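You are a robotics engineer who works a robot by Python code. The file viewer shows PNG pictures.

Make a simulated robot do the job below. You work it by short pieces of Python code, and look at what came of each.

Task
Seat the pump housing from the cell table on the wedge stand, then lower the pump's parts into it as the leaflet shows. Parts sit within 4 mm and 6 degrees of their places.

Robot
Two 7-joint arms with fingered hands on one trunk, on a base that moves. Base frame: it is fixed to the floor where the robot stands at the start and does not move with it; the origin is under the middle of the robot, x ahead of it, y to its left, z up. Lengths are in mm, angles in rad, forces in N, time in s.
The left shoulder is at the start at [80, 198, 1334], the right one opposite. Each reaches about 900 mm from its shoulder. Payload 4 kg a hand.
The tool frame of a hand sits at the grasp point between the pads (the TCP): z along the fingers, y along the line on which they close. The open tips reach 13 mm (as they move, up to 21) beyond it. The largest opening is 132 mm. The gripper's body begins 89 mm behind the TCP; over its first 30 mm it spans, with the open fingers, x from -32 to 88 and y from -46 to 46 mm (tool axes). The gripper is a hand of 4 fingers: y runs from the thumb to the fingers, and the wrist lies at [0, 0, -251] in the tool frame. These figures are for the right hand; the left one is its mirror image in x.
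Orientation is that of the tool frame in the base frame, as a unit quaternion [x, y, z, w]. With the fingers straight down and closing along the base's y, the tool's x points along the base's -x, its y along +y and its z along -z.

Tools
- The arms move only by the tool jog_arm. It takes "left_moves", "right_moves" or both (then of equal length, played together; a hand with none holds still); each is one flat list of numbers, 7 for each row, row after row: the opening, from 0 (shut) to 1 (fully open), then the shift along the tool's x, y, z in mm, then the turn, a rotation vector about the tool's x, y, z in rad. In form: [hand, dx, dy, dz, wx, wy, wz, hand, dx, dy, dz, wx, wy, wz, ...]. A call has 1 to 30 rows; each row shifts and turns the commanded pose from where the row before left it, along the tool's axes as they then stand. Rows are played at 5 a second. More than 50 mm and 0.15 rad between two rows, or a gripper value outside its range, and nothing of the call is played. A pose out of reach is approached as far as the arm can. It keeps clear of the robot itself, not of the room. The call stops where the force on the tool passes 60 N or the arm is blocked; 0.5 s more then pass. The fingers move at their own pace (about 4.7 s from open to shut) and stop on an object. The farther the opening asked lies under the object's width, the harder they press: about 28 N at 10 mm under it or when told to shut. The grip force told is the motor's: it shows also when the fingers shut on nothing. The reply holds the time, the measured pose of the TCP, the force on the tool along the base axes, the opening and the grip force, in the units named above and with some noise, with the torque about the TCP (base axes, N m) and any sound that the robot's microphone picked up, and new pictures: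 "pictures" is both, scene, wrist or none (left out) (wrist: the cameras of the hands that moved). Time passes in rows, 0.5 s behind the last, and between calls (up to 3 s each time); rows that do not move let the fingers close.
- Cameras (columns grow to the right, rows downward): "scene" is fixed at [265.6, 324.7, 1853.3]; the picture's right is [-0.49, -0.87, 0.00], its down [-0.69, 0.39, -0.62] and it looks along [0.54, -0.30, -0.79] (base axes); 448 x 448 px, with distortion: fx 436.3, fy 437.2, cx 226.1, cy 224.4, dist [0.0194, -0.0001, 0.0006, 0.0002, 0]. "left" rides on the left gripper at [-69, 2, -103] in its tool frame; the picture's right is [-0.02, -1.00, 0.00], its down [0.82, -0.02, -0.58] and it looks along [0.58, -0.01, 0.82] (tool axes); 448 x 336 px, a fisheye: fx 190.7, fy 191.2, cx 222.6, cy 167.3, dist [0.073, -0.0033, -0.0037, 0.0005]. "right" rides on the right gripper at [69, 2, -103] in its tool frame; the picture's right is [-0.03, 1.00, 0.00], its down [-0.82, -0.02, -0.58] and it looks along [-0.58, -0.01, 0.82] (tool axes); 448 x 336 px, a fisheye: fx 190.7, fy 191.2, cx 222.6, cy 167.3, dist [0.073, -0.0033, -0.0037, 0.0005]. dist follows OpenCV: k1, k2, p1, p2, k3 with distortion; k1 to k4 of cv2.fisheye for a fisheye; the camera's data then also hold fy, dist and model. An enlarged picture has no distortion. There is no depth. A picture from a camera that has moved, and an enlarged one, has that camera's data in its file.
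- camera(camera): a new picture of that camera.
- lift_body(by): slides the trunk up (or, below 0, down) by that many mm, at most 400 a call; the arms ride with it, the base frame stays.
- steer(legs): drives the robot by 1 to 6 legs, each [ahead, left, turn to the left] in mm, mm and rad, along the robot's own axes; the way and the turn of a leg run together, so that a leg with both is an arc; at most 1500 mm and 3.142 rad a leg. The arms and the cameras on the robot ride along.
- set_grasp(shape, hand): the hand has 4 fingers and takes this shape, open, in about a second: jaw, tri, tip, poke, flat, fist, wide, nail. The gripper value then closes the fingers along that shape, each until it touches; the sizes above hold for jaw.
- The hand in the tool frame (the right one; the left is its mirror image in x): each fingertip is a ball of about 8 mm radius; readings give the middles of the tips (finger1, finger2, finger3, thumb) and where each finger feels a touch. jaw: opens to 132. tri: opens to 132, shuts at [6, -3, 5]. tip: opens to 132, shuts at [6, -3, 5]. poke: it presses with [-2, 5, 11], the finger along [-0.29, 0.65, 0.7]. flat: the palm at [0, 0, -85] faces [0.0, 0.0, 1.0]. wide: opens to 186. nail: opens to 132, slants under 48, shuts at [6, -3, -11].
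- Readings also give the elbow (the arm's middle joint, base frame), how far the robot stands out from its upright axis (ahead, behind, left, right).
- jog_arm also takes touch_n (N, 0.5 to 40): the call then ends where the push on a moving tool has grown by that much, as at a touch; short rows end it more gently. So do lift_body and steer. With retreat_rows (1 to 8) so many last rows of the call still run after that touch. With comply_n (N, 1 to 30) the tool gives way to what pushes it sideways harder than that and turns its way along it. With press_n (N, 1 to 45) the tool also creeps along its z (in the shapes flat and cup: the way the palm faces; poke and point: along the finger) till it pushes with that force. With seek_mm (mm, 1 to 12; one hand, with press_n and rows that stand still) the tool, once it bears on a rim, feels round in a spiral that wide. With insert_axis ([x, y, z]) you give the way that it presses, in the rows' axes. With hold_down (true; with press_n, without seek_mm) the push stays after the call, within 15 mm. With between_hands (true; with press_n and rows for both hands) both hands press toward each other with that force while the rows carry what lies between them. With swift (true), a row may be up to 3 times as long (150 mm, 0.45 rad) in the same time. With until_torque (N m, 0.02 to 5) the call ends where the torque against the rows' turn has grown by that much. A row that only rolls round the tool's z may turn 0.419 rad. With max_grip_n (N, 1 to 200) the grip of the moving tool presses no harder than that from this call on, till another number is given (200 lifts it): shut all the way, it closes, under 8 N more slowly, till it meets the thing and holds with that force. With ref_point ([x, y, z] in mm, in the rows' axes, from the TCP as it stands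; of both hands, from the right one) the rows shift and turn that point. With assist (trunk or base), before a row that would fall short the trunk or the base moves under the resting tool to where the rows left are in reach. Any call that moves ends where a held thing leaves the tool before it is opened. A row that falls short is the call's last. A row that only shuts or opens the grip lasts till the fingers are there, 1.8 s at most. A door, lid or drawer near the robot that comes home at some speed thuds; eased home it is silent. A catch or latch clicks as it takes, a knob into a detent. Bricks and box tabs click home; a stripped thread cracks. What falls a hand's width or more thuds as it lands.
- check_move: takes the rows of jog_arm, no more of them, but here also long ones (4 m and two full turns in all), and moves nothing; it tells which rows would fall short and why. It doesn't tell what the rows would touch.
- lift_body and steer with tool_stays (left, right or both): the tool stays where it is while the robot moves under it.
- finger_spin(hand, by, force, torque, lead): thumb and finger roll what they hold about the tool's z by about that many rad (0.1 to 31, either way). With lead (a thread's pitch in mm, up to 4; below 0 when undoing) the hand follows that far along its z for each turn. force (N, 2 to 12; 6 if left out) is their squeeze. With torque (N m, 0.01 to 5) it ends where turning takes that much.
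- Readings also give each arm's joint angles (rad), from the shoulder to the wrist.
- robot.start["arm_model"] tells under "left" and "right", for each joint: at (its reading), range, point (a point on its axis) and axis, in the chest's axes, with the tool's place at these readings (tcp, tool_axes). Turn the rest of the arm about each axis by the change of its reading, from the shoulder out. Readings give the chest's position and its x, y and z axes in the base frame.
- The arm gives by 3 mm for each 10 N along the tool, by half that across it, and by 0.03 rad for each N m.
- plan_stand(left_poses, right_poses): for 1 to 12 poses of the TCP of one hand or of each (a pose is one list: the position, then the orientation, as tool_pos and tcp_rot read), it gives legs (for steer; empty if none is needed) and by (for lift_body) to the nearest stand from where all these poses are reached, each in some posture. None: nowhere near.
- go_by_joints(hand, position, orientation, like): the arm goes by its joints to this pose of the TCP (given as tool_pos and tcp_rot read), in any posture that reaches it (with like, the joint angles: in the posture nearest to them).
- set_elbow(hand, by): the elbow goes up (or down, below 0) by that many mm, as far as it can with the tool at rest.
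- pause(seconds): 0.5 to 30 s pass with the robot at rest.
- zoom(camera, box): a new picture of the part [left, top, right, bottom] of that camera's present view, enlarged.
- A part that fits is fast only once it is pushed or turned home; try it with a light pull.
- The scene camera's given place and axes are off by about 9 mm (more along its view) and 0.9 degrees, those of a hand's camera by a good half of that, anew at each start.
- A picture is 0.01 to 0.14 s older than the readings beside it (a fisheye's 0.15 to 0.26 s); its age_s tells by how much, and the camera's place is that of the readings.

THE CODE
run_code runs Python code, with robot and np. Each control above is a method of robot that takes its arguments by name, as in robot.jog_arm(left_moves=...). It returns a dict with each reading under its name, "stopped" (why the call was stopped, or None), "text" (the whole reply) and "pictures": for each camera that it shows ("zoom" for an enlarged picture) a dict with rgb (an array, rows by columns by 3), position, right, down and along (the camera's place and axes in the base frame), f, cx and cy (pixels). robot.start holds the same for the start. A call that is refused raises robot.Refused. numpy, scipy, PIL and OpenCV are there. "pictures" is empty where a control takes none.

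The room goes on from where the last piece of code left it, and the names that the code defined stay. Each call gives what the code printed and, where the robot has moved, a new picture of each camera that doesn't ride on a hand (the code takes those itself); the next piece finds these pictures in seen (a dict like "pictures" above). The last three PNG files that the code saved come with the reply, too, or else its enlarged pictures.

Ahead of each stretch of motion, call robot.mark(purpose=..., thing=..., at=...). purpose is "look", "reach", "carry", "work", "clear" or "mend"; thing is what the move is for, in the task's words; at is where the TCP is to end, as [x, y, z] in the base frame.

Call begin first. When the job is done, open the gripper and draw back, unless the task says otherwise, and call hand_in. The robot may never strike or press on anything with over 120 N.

Request:
begin()

```text
The code runs in /workdir/runs/start0.
t: 0.0
left_tool_pos: [399.4, 226.9, 987.2]
left_tcp_rot: [0.0, 1.0, 0.0, 0.0]
left_contact_force: [0.7, -0.2, -1.0]
left_wrist_torque: [0.0, -0.03, 0.04]
left_gripper_width: 131.8
left_grip_force: 0.0
left_shape: jaw
left_fingertips: [[-18.4, 73.7, 5.1], [18.5, 74.2, 5.0], [17.8, -73.7, 4.7], [-17.7, -74.1, 4.7]]
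left_joint angles: [0.093, -0.801, 1.66, 1.175, 1.204, -2.763, 2.683]
left_elbow: [110.6, 198.3, 1135.2]
right_tool_pos: [369.8, -120.2, 986.8]
right_tcp_rot: [0.0, 1.0, 0.001, 0.0]
right_contact_force: [-0.5, 1.0, -0.4]
right_wrist_torque: [0.04, -0.02, 0.03]
right_gripper_width: 131.7
right_grip_force: 0.1
right_shape: jaw
right_fingertips: [[17.6, 74.5, 5.4], [-18.2, 73.8, 4.1], [-17.8, -73.2, 5.0], [17.4, -73.3, 4.9]]
right_joint angles: [-0.26, -0.871, 1.62, 1.311, 1.847, 2.861, 0.538]
right_elbow: [91.8, -196.2, 1125.9]
trunk travel left (down, up): [-743.0, 97.0]
robot x, y, heading: [-1.7, 3.8, -0.002]
stands out: [494.0, 275.0, 311.0, 297.0]
chest position: [1.6, 0.2, 1333.6]
chest axes: [[1.0, 0.0, -0.0011], [0.0, 1.0, -0.0002], [0.0011, 0.0002, 1.0]]
at 0 s; pictures: scene
```

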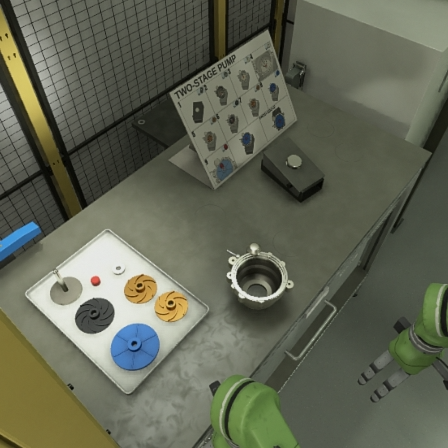

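```python
from PIL import Image
import json
print(robot.start.keys())
for k,v in robot.start.items():
    if k not in('pictures','text'): print(k,v)
def sv(p,name):
    Image.fromarray(np.asarray(p['rgb']).astype(np.uint8)).save(name)
Z={}
for n,b in dict(leaf=[160,20,320,190],tray=[20,220,215,400],hous=[215,235,305,320]).items():
    r=robot.zoom(camera='scene',box=b); Z[n]=r['pictures']['zoom']; sv(Z[n],n+'.png')
    print({k:(v if k!='rgb' else v.shape) for k,v in Z[n].items()})
print({k:(v if k!='rgb' else v.shape) for k,v in robot.start['pictures']['scene'].items()})
```

```text
dict_keys(['stopped', 'text', 't', 'left_tool_pos', 'left_tcp_rot', 'left_contact_force', 'left_wrist_torque', 'left_gripper_width', 'left_grip_force', 'left_shape', 'left_fingertips', 'left_joint angles', 'left_elbow', 'right_tool_pos', 'right_tcp_rot', 'right_contact_force', 'right_wrist_torque', 'right_gripper_width', 'right_grip_force', 'right_shape', 'right_fingertips', 'right_joint angles', 'right_elbow', 'trunk travel left (down, up)', 'robot x, y, heading', 'stands out', 'chest position', 'chest axes', 'pictures', 'arm_model'])
stopped None
t 0.0
left_tool_pos [399.4, 226.9, 987.2]
left_tcp_rot [0.0, 1.0, 0.0, 0.0]
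left_contact_force [0.7, -0.2, -1.0]
left_wrist_torque [0.0, -0.03, 0.04]
left_gripper_width 131.8
left_grip_force 0.0
left_shape jaw
left_fingertips [[-18.4, 73.7, 5.1], [18.5, 74.2, 5.0], [17.8, -73.7, 4.7], [-17.7, -74.1, 4.7]]
left_joint angles [0.093, -0.801, 1.66, 1.175, 1.204, -2.763, 2.683]
left_elbow [110.6, 198.3, 1135.2]
right_tool_pos [369.8, -120.2, 986.8]
right_tcp_rot [0.0, 1.0, 0.001, 0.0]
right_contact_force [-0.5, 1.0, -0.4]
right_wrist_torque [0.04, -0.02, 0.03]
right_gripper_width 131.7
right_grip_force 0.1
right_shape jaw
right_fingertips [[17.6, 74.5, 5.4], [-18.2, 73.8, 4.1], [-17.8, -73.2, 5.0], [17.4, -73.3, 4.9]]
right_joint angles [-0.26, -0.871, 1.62, 1.311, 1.847, 2.861, 0.538]
right_elbow [91.8, -196.2, 1125.9]
trunk travel left (down, up) [-743.0, 97.0]
robot x, y, heading [-1.7, 3.8, -0.002]
stands out [494.0, 275.0, 311.0, 297.0]
chest position [1.6, 0.2, 1333.6]
chest axes [[1.0, 0.0, -0.0011], [0.0, 1.0, -0.0002], [0.0011, 0.0002, 1.0]]
arm_model {'left': {'at': [0.09268, -0.80076, 1.65998, 1.17548, 1.2048, -2.76373, 2.68275], 'range': [[-1.8675, 1.8675], [-1.15192, 2.16421], [-0.45379, 1.65806], [0.03491, 2.56563], [-2.86234, 2.86234], [-2.86234, 2.86234], [-3.00197, 3.00197]], 'point': [[78.5, 197.3, 100.3], [78.6, 197.3, 0.2], [-41.3, 186.2, -116.8], [108.8, 200.2, -199.0], [211.8, 209.7, -187.4], [396.5, 226.9, -94.4], [396.6, 227.0, -164.4]], 'axis': [[-0.0011, -0.0002, 1.0], [0.0926, -0.9957, -0.0001], [0.0926, -0.9957, -0.0001], [0.0926, -0.9957, -0.0001], [-0.89, -0.0828, -0.4484], [-0.7775, -0.3836, 0.4984], [-0.0018, -0.0009, 1.0]], 'slides': [False, False, False, False, False, False, False], 'tcp': [396.9, 227.1, -345.7], 'tool_axes': [[-1.0, 0.0004, -0.0018], [0.0004, 1.0, 0.0009], [0.0018, 0.0009, -1.0]]}, 'right': {'at': [-0.26075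, -0.87022, 1.61967, 1.31092, 1.84708, 2.8599, 0.53704], 'range': [[-1.8675, 1.8675], [-1.15192, 2.16421], [-0.45379, 1.65806], [0.03491, 2.56563], [-2.86234, 2.86234], [-2.86234, 2.86234], [-3.00197, 3.00197]], 'point': [[78.5, -197.7, 100.2], [78.6, -197.7, 0.2], [-45.3, -230.8, -108.2], [90.8, -194.5, -206.4], [190.4, -167.9, -192.2], [367.2, -120.7, -94.4], [367.3, -120.7, -164.4]], 'axis': [[0.0011, 0.0002, -1.0], [0.2578, -0.9662, 0.0001], [0.2578, -0.9662, 0.0001], [0.2578, -0.9662, 0.0001], [0.8521, 0.2274, 0.4713], [0.7448, 0.443, -0.499], [0.0014, 0.0003, -1.0]], 'slides': [False, False, False, False, False, False, False], 'tcp': [367.6, -120.7, -345.8], 'tool_axes': [[-1.0, 0.0002, -0.0014], [0.0002, 1.0, 0.0003], [0.0014, 0.0003, -1.0]]}}
{'position': array([ 265.6,  324.7, 1853.3]), 'right': array([-0.4891, -0.8722,  0.    ]), 'down': array([-0.6869,  0.3852, -0.6163]), 'along': array([ 0.5376, -0.3014, -0.7875]), 'f': 1156.8, 'cx': 187.2, 'cy': 538.9, 'age_s': 0.111, 'rgb': (448, 448, 3)}
{'position': array([ 265.6,  324.7, 1853.3]), 'right': array([-0.4891, -0.8722,  0.    ]), 'down': array([-0.6869,  0.3852, -0.6163]), 'along': array([ 0.5376, -0.3014, -0.7875]), 'f': 1006.5, 'cx': 473.5, 'cy': 27.7, 'age_s': 0.111, 'rgb': (448, 448, 3)}
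{'position': array([ 265.6,  324.7, 1853.3]), 'right': array([-0.4891, -0.8722,  0.    ]), 'down': array([-0.6869,  0.3852, -0.6163]), 'along': array([ 0.5376, -0.3014, -0.7875]), 'f': 2174.2, 'cx': 55.2, 'cy': -39.8, 'age_s': 0.111, 'rgb': (448, 448, 3)}
{'position': array([ 265.6,  324.7, 1853.3]), 'right': array([-0.4891, -0.8722,  0.    ]), 'down': array([-0.6869,  0.3852, -0.6163]), 'along': array([ 0.5376, -0.3014, -0.7875]), 'f': 436.3, 'cx': 226.1, 'cy': 224.4, 'fy': 437.2, 'dist': array([ 0.0194, -0.0001,  0.0006,  0.0002,  0.    ]), 'model': 'radial', 'age_s': 0.111, 'rgb': (448, 448, 3)}
at 0 s; pictures: leaf.png, tray.png, hous.png
```

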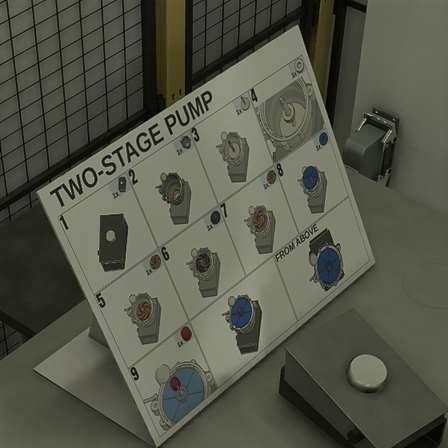

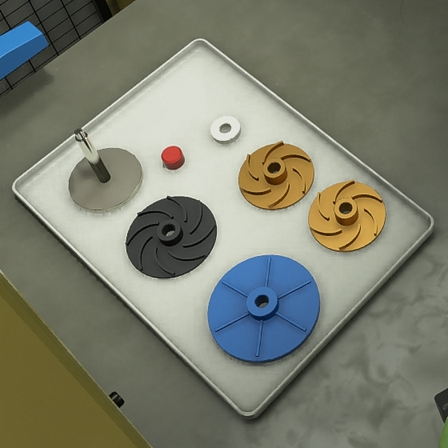

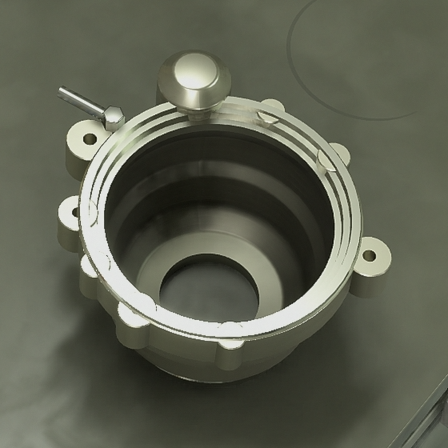

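```python
import cv2
def zm(box,name,cam='scene',up=2):
    r=robot.zoom(camera=cam,box=box); p=r['pictures']['zoom']; Z[name]=p
    im=Image.fromarray(np.asarray(p['rgb']).astype(np.uint8))
    if up!=1: im=im.resize((im.width*up,im.height*up),Image.LANCZOS)
    im.save(name+'.png'); return p
zm([170,65,245,140],'l1');zm([222,35,297,110],'l2');zm([185,110,260,185],'l3')
```

```text
at 0 s; pictures: l1.png, l2.png, l3.png
```

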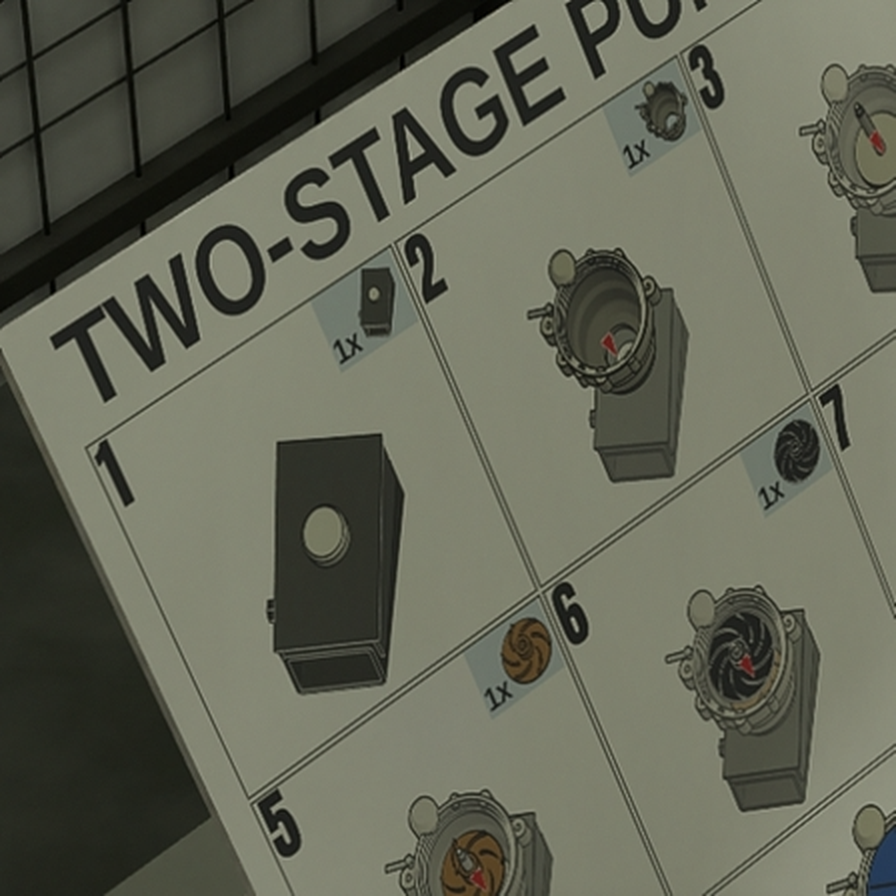

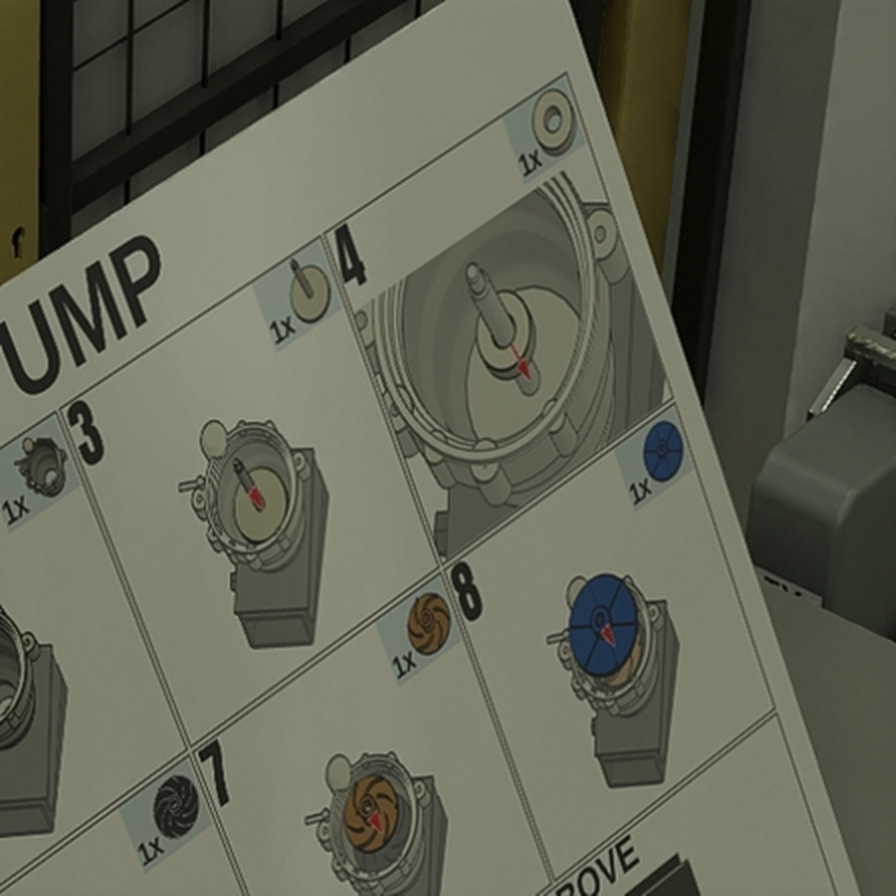

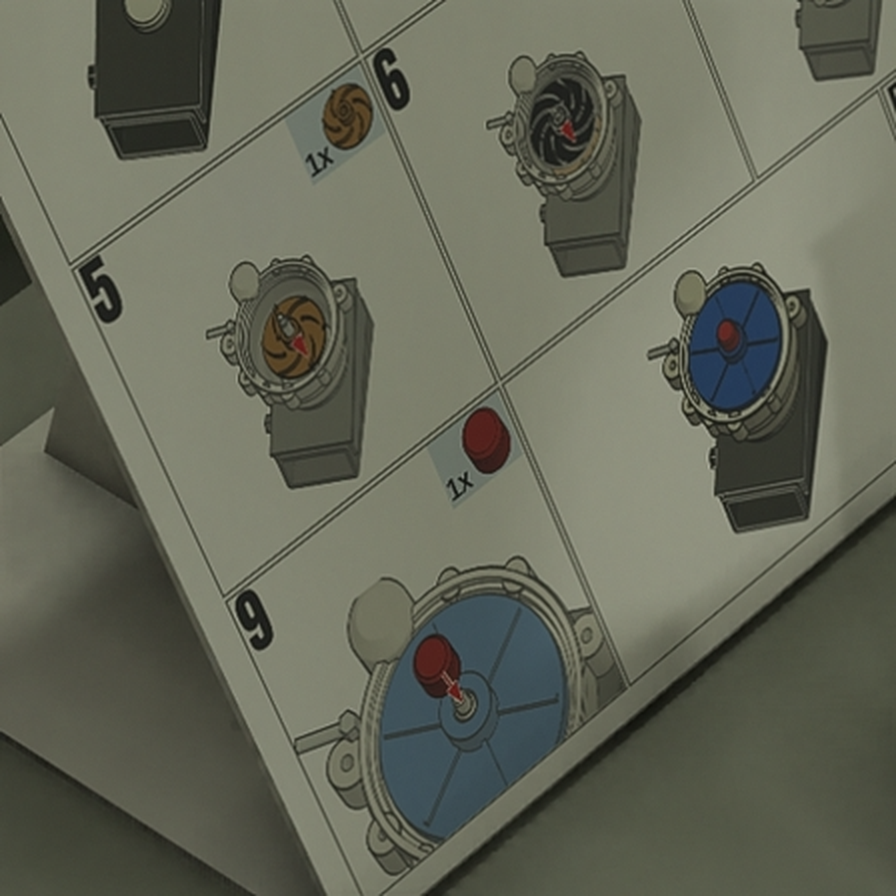

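```python
zm([240,85,305,150],'l4');zm([252,130,332,210],'stand');zm([115,260,195,340],'imp')
```

```text
at 0 s; pictures: l4.png, stand.png, imp.png
```

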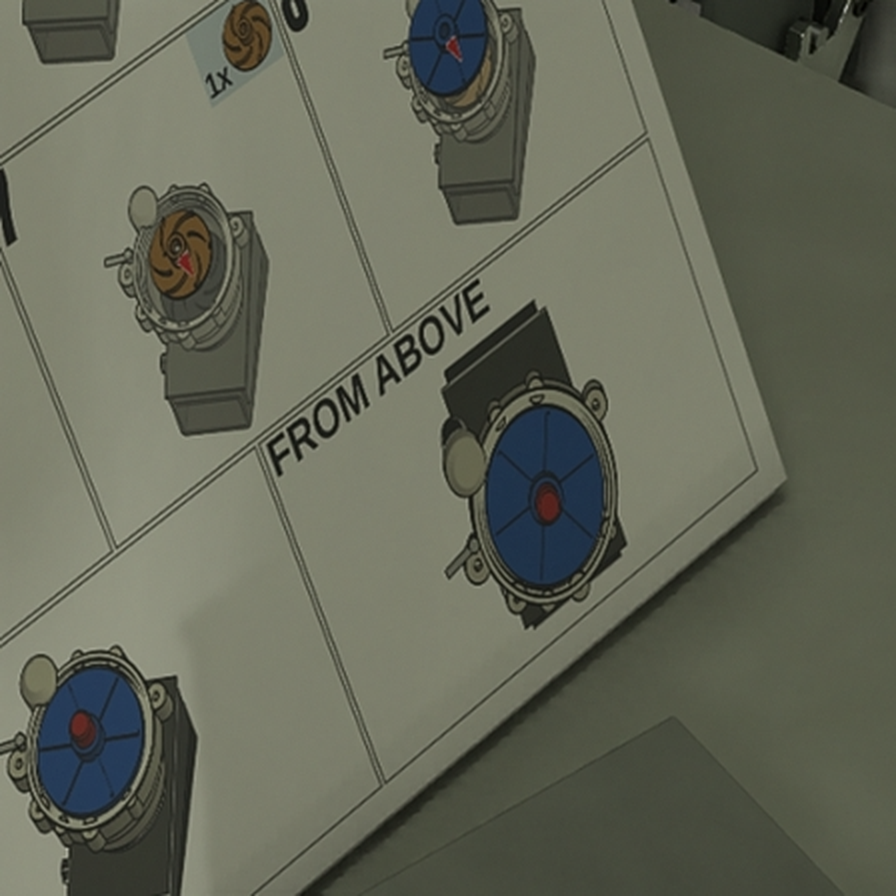

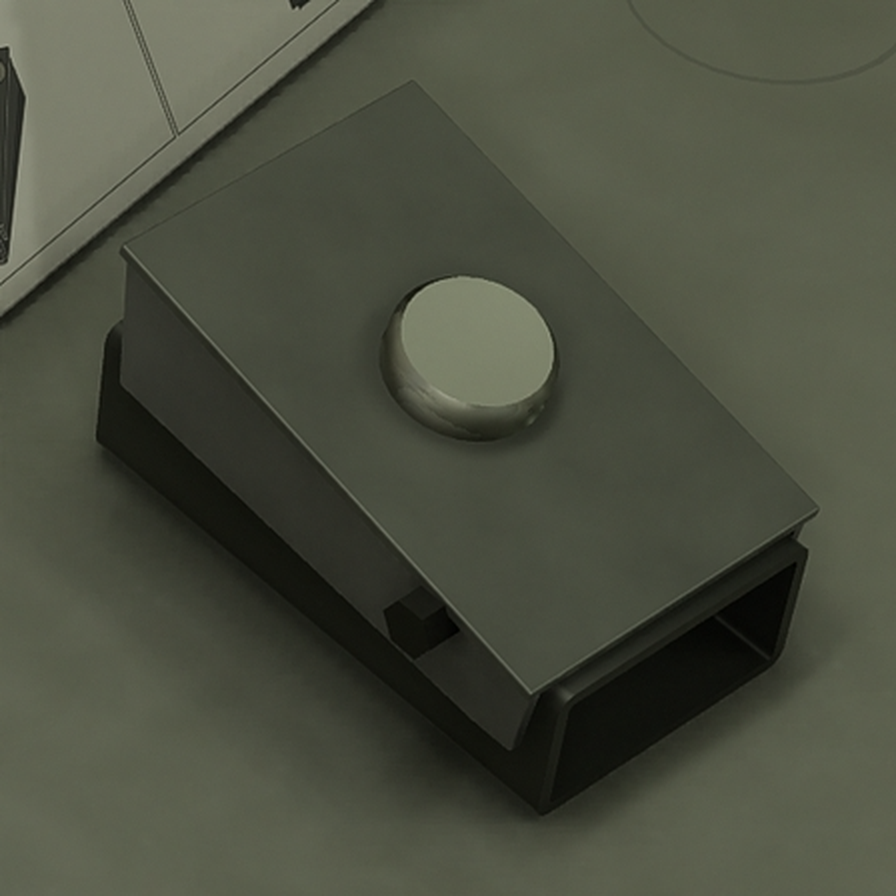

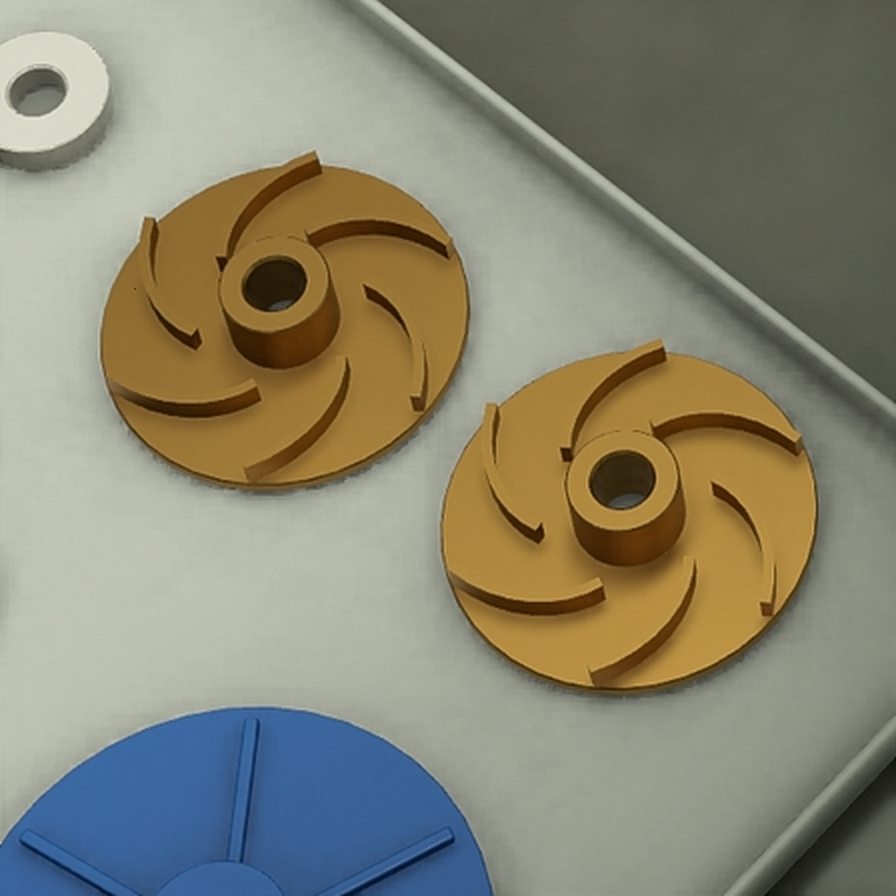

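```python
zm([42,250,117,325],'shaft')
C={}
for c in('left','right'):
    p=robot.camera(camera=c)['pictures'][c]; C[c+'0']=p
    Image.fromarray(p['rgb']).resize((896,672),Image.LANCZOS).save(c+'.png')
    print({k:(v if k!='rgb' else v.shape) for k,v in p.items()})
```

```text
{'position': array([ 467. ,  229.8, 1090.7]), 'right': array([ 2.540e-02, -9.997e-01, -2.000e-04]), 'down': array([-0.8154, -0.0208,  0.5785]), 'along': array([-0.5784, -0.0145, -0.8157]), 'f': 190.7, 'cx': 222.6, 'cy': 167.3, 'fy': 191.2, 'dist': array([ 0.073 , -0.0033, -0.0037,  0.0005]), 'model': 'fisheye', 'age_s': 0.206, 'rgb': (336, 448, 3)}
{'position': array([ 300.6, -118.6, 1091.2]), 'right': array([ 2.590e-02,  9.997e-01, -5.000e-04]), 'down': array([ 0.8169, -0.0209,  0.5765]), 'along': array([ 0.5763, -0.0153, -0.8172]), 'f': 190.7, 'cx': 222.6, 'cy': 167.3, 'fy': 191.2, 'dist': array([ 0.073 , -0.0033, -0.0037,  0.0005]), 'model': 'fisheye', 'age_s': 0.216, 'rgb': (336, 448, 3)}
at 0 s; pictures: shaft.png, left.png, right.png
```

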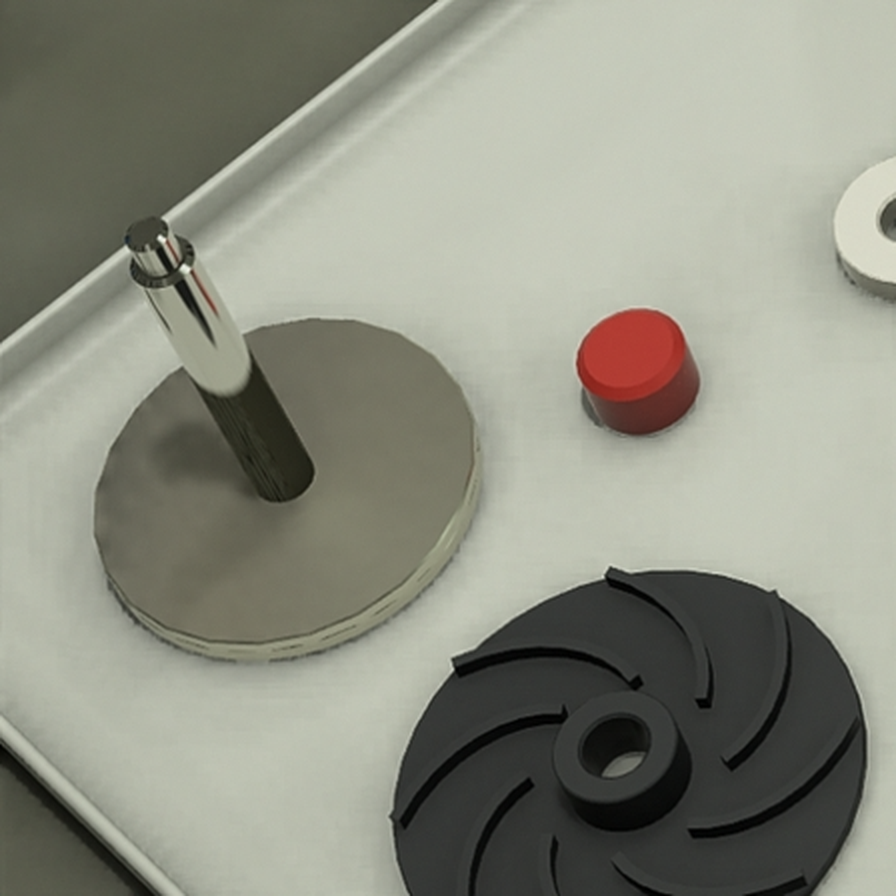

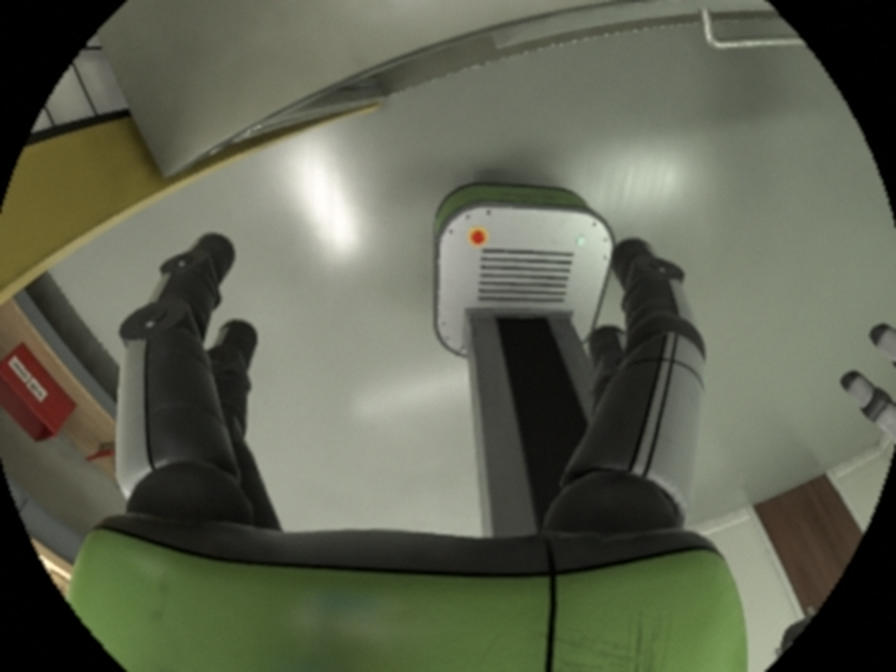

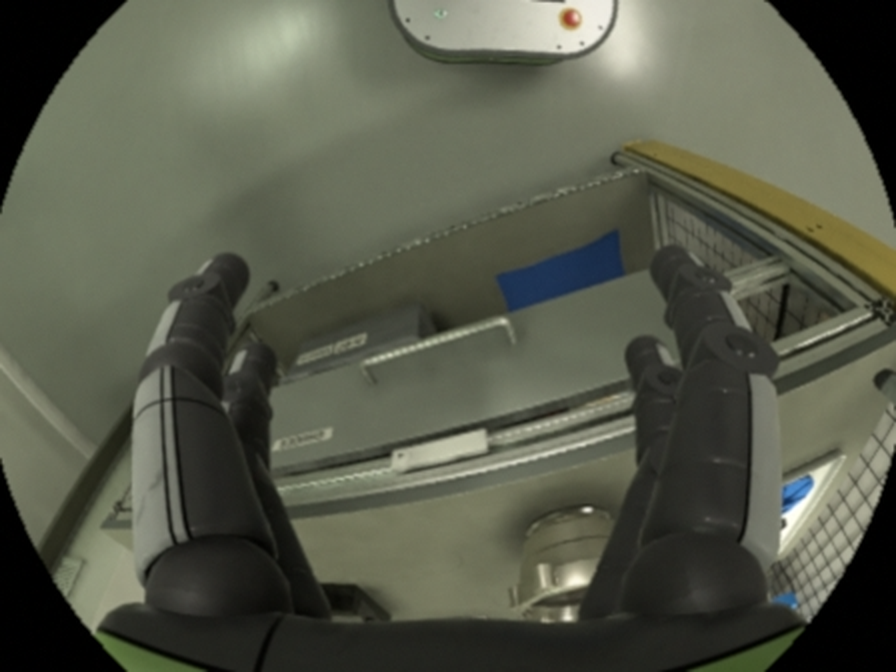

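```python
from scipy.spatial.transform import Rotation as Rot
from scipy.optimize import least_squares
np.set_printoptions(precision=3,suppress=True,linewidth=160)
def camR(p): return np.array([p['right'],p['down'],p['along']],float).T
def Kof(p): return np.array([[p['f'],0,p['cx']],[0,p.get('fy',p['f']),p['cy']],[0,0,1.]])
def ray(p,uv):
    uv=np.array(uv,float).reshape(-1,1,2)
    m=p.get('model')
    if m=='fisheye': n=cv2.fisheye.undistortPoints(uv,Kof(p),np.array(p['dist'],float))
    elif m=='radial': n=cv2.undistortPoints(uv,Kof(p),np.array(p['dist'],float))
    else: n=cv2.undistortPoints(uv,Kof(p),None)
    n=n.reshape(-1,2); d=np.c_[n,np.ones(len(n))]@camR(p).T
    return (d/np.linalg.norm(d,axis=1,keepdims=True)).squeeze()
def proj(p,X):
    X=np.array(X,float).reshape(-1,3); c=(X-p['position'])@camR(p)
    m=p.get('model')
    if m=='fisheye':
        r=np.hypot(c[:,0],c[:,1]); th=np.arctan2(r,c[:,2]); k=p['dist']
        td=th*(1+k[0]*th**2+k[1]*th**4+k[2]*th**6+k[3]*th**8); n=c[:,:2]*(td/np.maximum(r,1e-9))[:,None]
    elif m=='radial':
        return cv2.projectPoints(c,np.zeros(3),np.zeros(3),Kof(p),np.array(p['dist'],float))[0].squeeze()
    else: n=c[:,:2]/c[:,2:]
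    return (n*[p['f'],p.get('fy',p['f'])]+[p['cx'],p['cy']]).squeeze()
def onz(p,uv,z):
    d=np.atleast_2d(ray(p,uv)); o=np.array(p['position']); return (o+d*((z-o[2])/d[:,2:])).squeeze()
def tri(*obs):
    A=np.zeros((3,3));b=np.zeros(3)
    for p,uv in obs:
        d=ray(p,uv);M=np.eye(3)-np.outer(d,d);A+=M;b+=M@p['position']
    X=np.linalg.solve(A,b)
    return X,[float(np.linalg.norm(np.cross(X-p['position'],ray(p,uv)))) for p,uv in obs]
S0=robot.start['pictures']['scene']
print(tri((S0,(431,153)),(C['right0'],(52,263))))
print(tri((S0,(336,309)),(C['right0'],(182,181))))
print(tri((S0,(299,360)),(C['right0'],(253,160)),(C['left0'],(355,21))))
zm([200,230,330,336],'r1','right');zm([340,190,448,320],'r2','right');zm([20,220,220,336],'r3','right')
```

```text
(array([ 857.217, -759.95 ,  887.158]), [0.22560630615114613, 0.22560630615117808])
(array([ 623.693, -240.494,  697.007]), [3.8298348129789987, 3.8298348129791466])
(array([558.744, -52.573, 690.102]), [12.38839668699284, 4.86205888166202, 9.653365559994137])
at 0 s; pictures: r1.png, r2.png, r3.png
```

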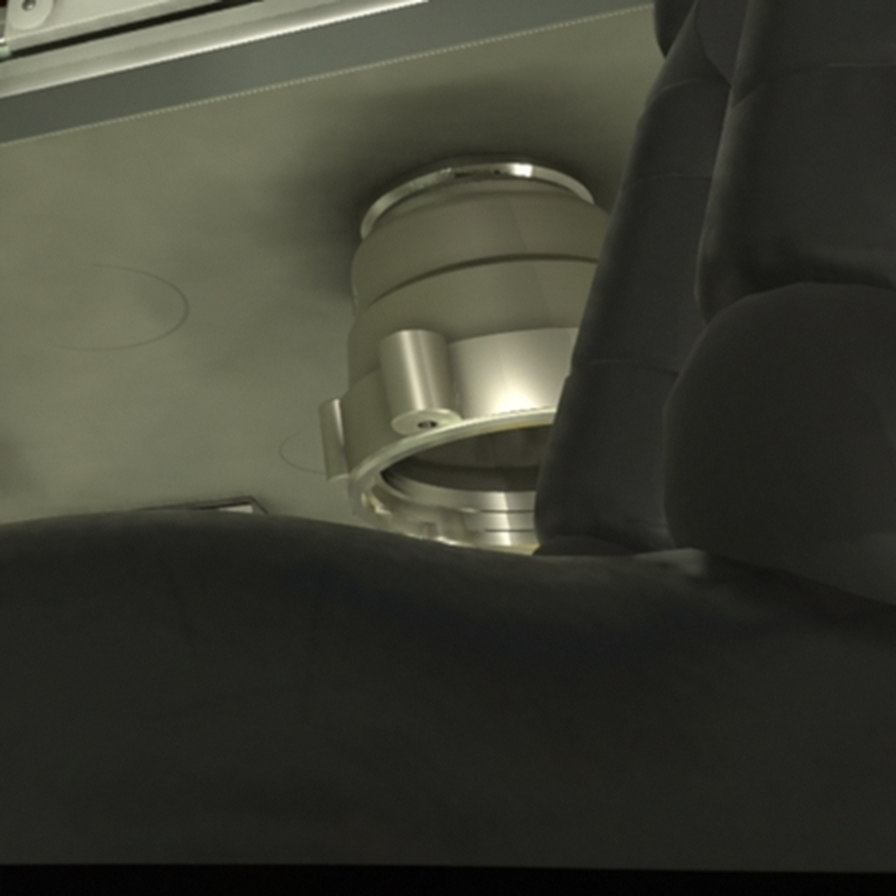

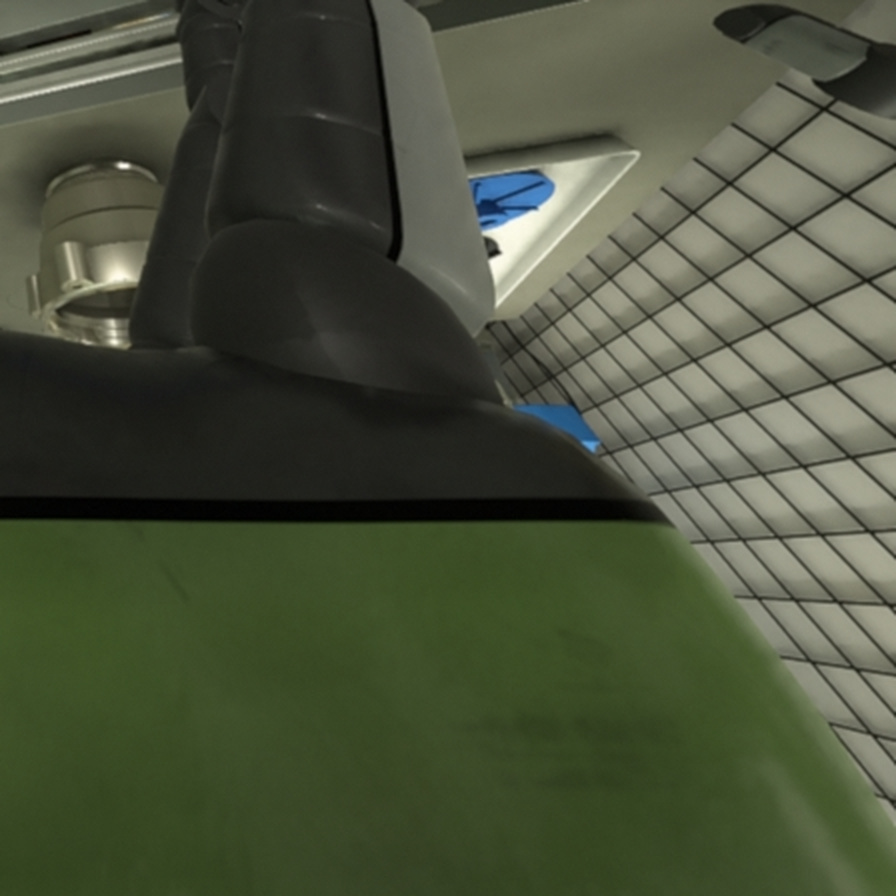

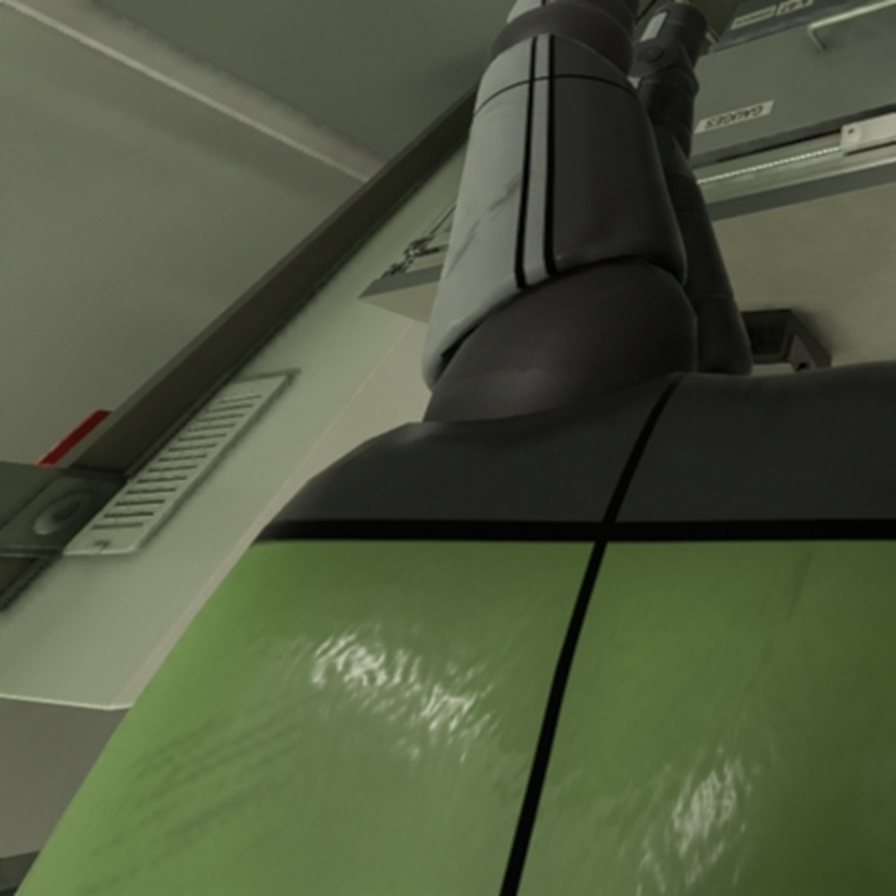

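```python
def h(uv,s=2): return (np.array(uv,float)+.5)/s-.5
print('tray corner',tri((Z['tray'],(247,416)),(Z['r2'],h((638,153)))))
print('lug',tri((Z['hous'],(369.5,256)),(Z['r1'],h((427,425)))))
print('table corner',tri((S0,(431,153)),(Z['r3'],h((360,297)))))
print('stand corner',tri((Z['stand'],h((545,813))),(Z['r3'],h((790,310)))))
for z in (880,):
    for n,uv in dict(shaft=(105,180),cap=(173,160),washer=(226,130),imp1=(276,177),imp2=(347,217),dif=(171,237),cover=(264,308)).items():
        print(n,onz(Z['tray'],uv,z))
    print('hous',onz(Z['hous'],(208,298),z))
    print('stand',onz(Z['stand'],h([(545,813),(778,668),(97,440)]),z))
    print('table',onz(S0,[(431,153),(195,447),(0,275),(300,92),(120,448)],z))
    print(onz(C['left0'],(82,88),z))
def topdown(p,z,x0,x1,y0,y1,s):
    xs=np.arange(x1,x0,-s); ys=np.arange(y1,y0,-s)
    X,Y=np.meshgrid(xs,ys,indexing='ij'); P=np.c_[X.ravel(),Y.ravel(),np.full(X.size,z)]
    uv=proj(p,P).reshape(len(xs),len(ys),2).astype(np.float32)
    return cv2.remap(np.asarray(p['rgb']),uv[...,0],uv[...,1],cv2.INTER_CUBIC)
Image.fromarray(topdown(S0,880,0,1600,-900,700,2)).save('td.png')
```

```text
tray corner (array([614.66 , 363.825, 920.621]), [0.9958051715373942, 0.9958051715374114])
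lug (array([634.335, -44.921, 991.018]), [1.5266183718298556, 1.5266183718299704])
table corner (array([ 850.467, -754.589,  895.484]), [3.5258714423292834, 3.525871442329171])
stand corner (array([ 878.531, -264.077,  903.56 ]), [0.40170164397336866, 0.4017016439734926])
shaft [942.712 408.926 880.   ]
cap [930.524 335.499 880.   ]
washer [938.846 270.006 880.   ]
imp1 [854.375 243.735 880.   ]
imp2 [771.831 196.137 880.   ]
dif [841.462 368.109 880.   ]
cover [720.329 311.934 880.   ]
hous [702.528  -9.025 880.   ]
stand [[ 893.846 -279.166  880.   ]
 [ 905.512 -363.86   880.   ]
 [1068.594 -249.905  880.   ]]
table [[ 861.504 -768.232  880.   ]
 [ 464.457  285.246  880.   ]
 [1071.571  543.006  880.   ]
 [1338.281 -590.415  880.   ]
 [ 537.051  417.556  880.   ]]
[432.476 402.064 880.   ]
at 0 s; pictures: td.png
```

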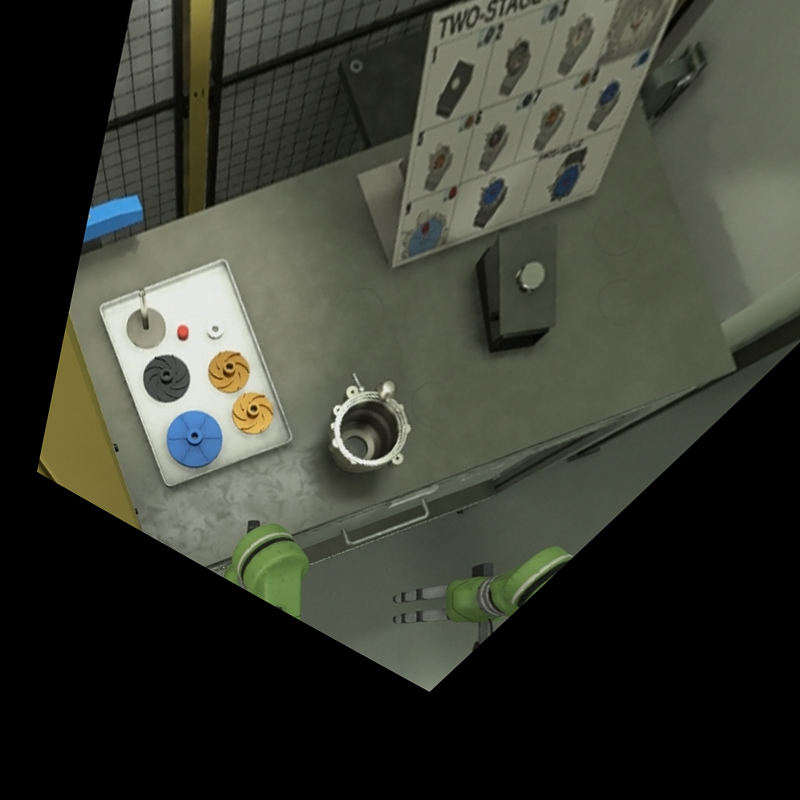

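```python
p=Z['leaf']
cor=np.array([(36,192),(298,26),(376,263),(157,446)],float) # TL,TR,BR,BL
def leafpts(q):
    R=Rot.from_rotvec(q[:3]).as_matrix(); o=q[3:6]; w,hh=q[6:8]
    return np.array([o+R[:,1]*hh,o+R[:,1]*hh+R[:,0]*w,o+R[:,0]*w,o])
R0=np.array([[0.34,-0.94,0],[0.3,0.1,0.95],[0,0,0]]);R0[1]/=np.linalg.norm(R0[1]);R0[2]=np.cross(R0[0],R0[1])
q0=np.r_[Rot.from_matrix(R0.T).as_rotvec(),onz(p,cor[3],902),420,300]
s=least_squares(lambda q:np.r_[(proj(p,leafpts(q))-cor).ravel(),q[5]-902],q0);ql=s.x;print(ql,s.fun,leafpts(ql))
RL=Rot.from_rotvec(ql[:3]).as_matrix();print(RL)
def leafview(a0,a1,b0,b1,name,n=900):
    sc=(a1-a0)/n
    A,B=np.meshgrid(np.arange(a0,a1,sc),np.arange(b1,b0,-sc))
    P=ql[3:6]+A.reshape(-1,1)*RL[:,0]+B.reshape(-1,1)*RL[:,1]
    u=proj(S0,P[::97]); lo=u.min(0)-1;hi=u.max(0)+1;c=(lo+hi)/2;r=(hi-lo).max()/2
    acc=0
    for i in range(4):
        pz=robot.zoom(camera='scene',box=[int(c[0]-r)-i%2,int(c[1]-r)-i//2,int(c[0]+r)+1,int(c[1]+r)+1])['pictures']['zoom']
        uv=proj(pz,P).reshape(*A.shape,2).astype(np.float32)
        acc=acc+cv2.remap(np.asarray(pz['rgb']),uv[...,0],uv[...,1],cv2.INTER_CUBIC).astype(float)
    im=np.clip(acc/4*1.8,0,255).astype(np.uint8);Image.fromarray(im).save(name+'.png');return im
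W,H=ql[6:8]
leafview(0,W,0,H,'lf_all',1200)
leafview(W*.65,W*.97,0,H*.36,'lf_top')
leafview(W*.28,W*.60,0,H*.36,'lf_fin');
```

```text
[   0.904   -0.64    -1.108 1046.125  -73.832  902.     421.094  302.786] [ 0.44  -0.033 -0.413 -0.053  0.411 -0.038 -0.455  0.122 -0.   ] [[1189.057  -22.217 1163.889]
 [1330.419 -418.873 1164.914]
 [1187.488 -470.488  903.024]
 [1046.125  -73.832  902.   ]]
[[ 0.336  0.472 -0.815]
 [-0.942  0.17  -0.289]
 [ 0.002  0.865  0.502]]
at 0 s; pictures: lf_all.png, lf_top.png, lf_fin.png
```

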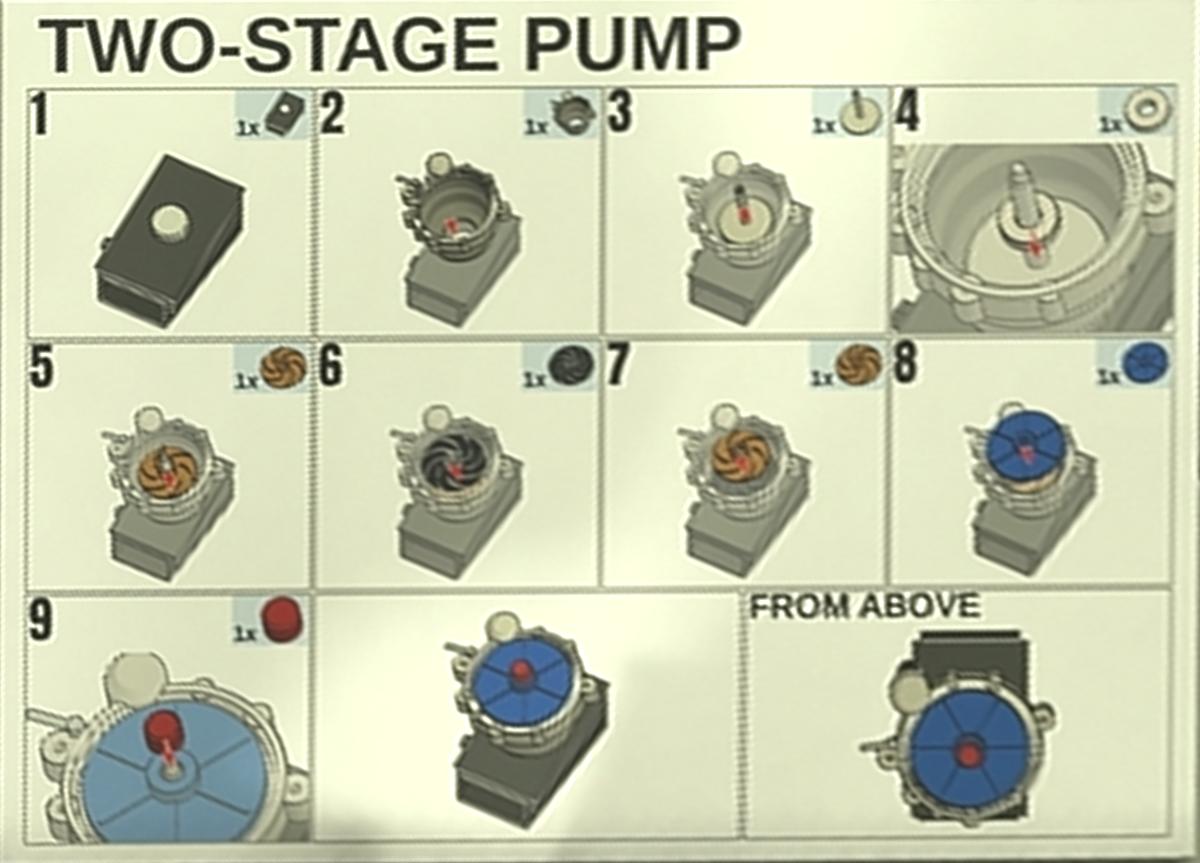

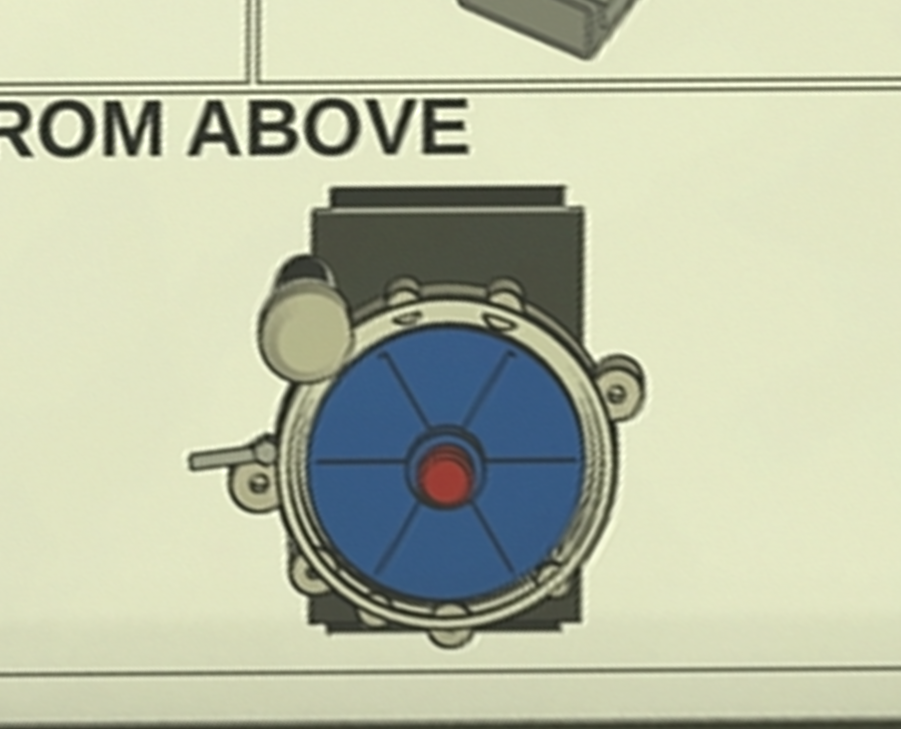

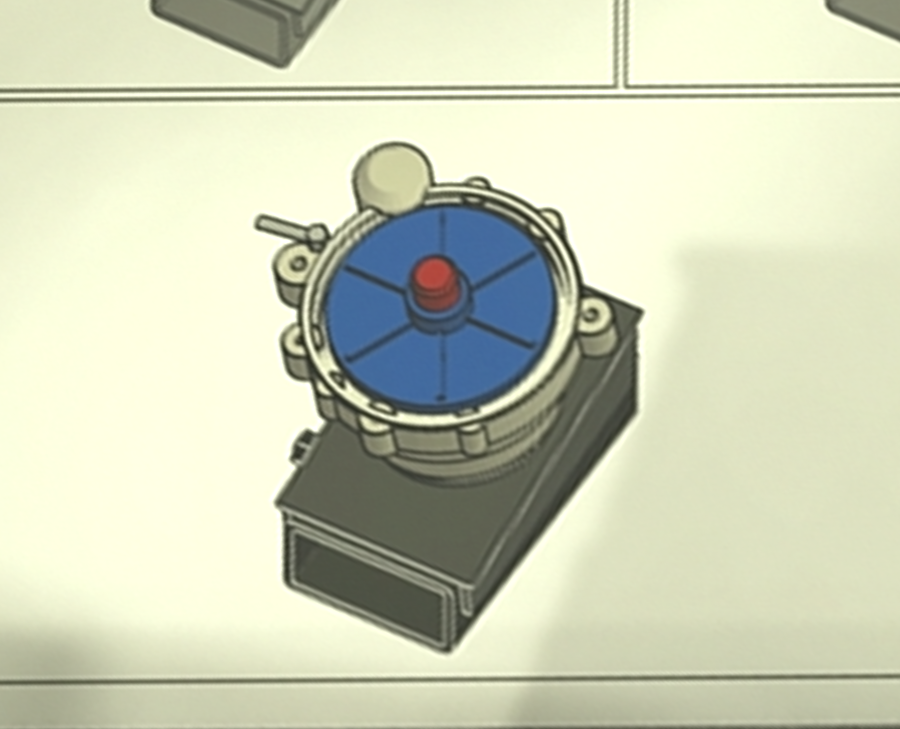

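```python
p=Z['stand']
sc_=h([(124,248),(413,80),(819,510),(532,692)])
def standR(yaw,tilt): # columns: upslope, left, normal
    return (Rot.from_euler('z',yaw)*Rot.from_euler('y',-tilt)).as_matrix()
def standpts(q):
    R=standR(q[3],q[4]);L,Wd=q[5:7]
    return q[:3]+np.array([[L/2,Wd/2,0],[L/2,-Wd/2,0],[-L/2,-Wd/2,0],[-L/2,Wd/2,0]])@R.T
for zc in(950,960,970):
    s=least_squares(lambda q:np.r_[(proj(p,standpts(q))-sc_).ravel(),q[2]-zc],[940,-280,960,.1,.2,160,100]);print(s.x,np.degrees(s.x[3:5]),s.fun);print(standpts(s.x))
print(onz(p,h([(545,813),(778,668),(97,440)]),900))
print('lugs',onz(Z['hous'],[(90,139),(369.5,256)],991))
print('legs',onz(C['right0'],[(309,79),(136,144)],0))
for z in(0,100,200,300):print('base',onz(C['left0'],[(255,92),(255,103),(218,125),(306,125)],z),onz(C['right0'],[(250,31),(250,26)],z))
zm([222,238,297,313],'hous2');zm([100,310,175,385],'cover');zm([72,250,132,310],'small')
```

```text
[ 982.465 -306.658  950.       0.162    0.23   164.051  104.889] [ 9.301 13.2  ] [ 0.024 -0.776  0.013  0.776 -0.056 -0.76   0.02   0.758  0.   ]
[[1052.796 -241.995  968.731]
 [1069.749 -345.506  968.731]
 [ 912.133 -371.321  931.269]
 [ 895.18  -267.81   931.269]]
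[ 974.529 -299.669  960.       0.162    0.23   162.235  103.728] [ 9.301 13.2  ] [ 0.024 -0.776  0.013  0.776 -0.056 -0.76   0.02   0.758 -0.   ]
[[1044.082 -235.722  978.523]
 [1060.847 -338.086  978.523]
 [ 904.976 -363.615  941.477]
 [ 888.21  -261.251  941.477]]
[ 966.593 -292.679  970.       0.162    0.23   160.419  102.567] [ 9.301 13.2  ] [ 0.024 -0.776  0.013  0.776 -0.056 -0.76   0.02   0.758 -0.   ]
[[1035.367 -229.448  988.316]
 [1051.945 -330.667  988.316]
 [ 897.818 -355.91   951.684]
 [ 881.24  -254.692  951.684]]
[[ 880.937 -266.758  900.   ]
 [ 892.363 -349.711  900.   ]
 [1052.093 -238.097  900.   ]]
lugs [[752.501  32.855 991.   ]
 [635.166 -46.483 991.   ]]
legs [[ 461.805  374.909    0.   ]
 [ 861.303 -723.973    0.   ]]
base [[ 222.594   39.221    0.   ]
 [ 157.188   32.999    0.   ]
 [   9.811  246.636    0.   ]
 [  38.74  -315.673    0.   ]] [[218.412  23.992   0.   ]
 [192.18   23.851   0.   ]]
base [[ 245.002   56.694  100.   ]
 [ 185.593   51.042  100.   ]
 [  51.728  245.092  100.   ]
 [  78.005 -265.662  100.   ]] [[225.944  10.925 100.   ]
 [202.116  10.796 100.   ]]
base [[ 267.41    74.167  200.   ]
 [ 213.998   69.086  200.   ]
 [  93.645  243.548  200.   ]
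 [ 117.269 -215.65   200.   ]] [[233.476  -2.143 200.   ]
 [212.052  -2.258 200.   ]]
base [[ 289.819   91.64   300.   ]
 [ 242.403   87.13   300.   ]
 [ 135.562  242.005  300.   ]
 [ 156.534 -165.639  300.   ]] [[241.008 -15.21  300.   ]
 [221.988 -15.313 300.   ]]
at 0 s; pictures: hous2.png, cover.png, small.png
```

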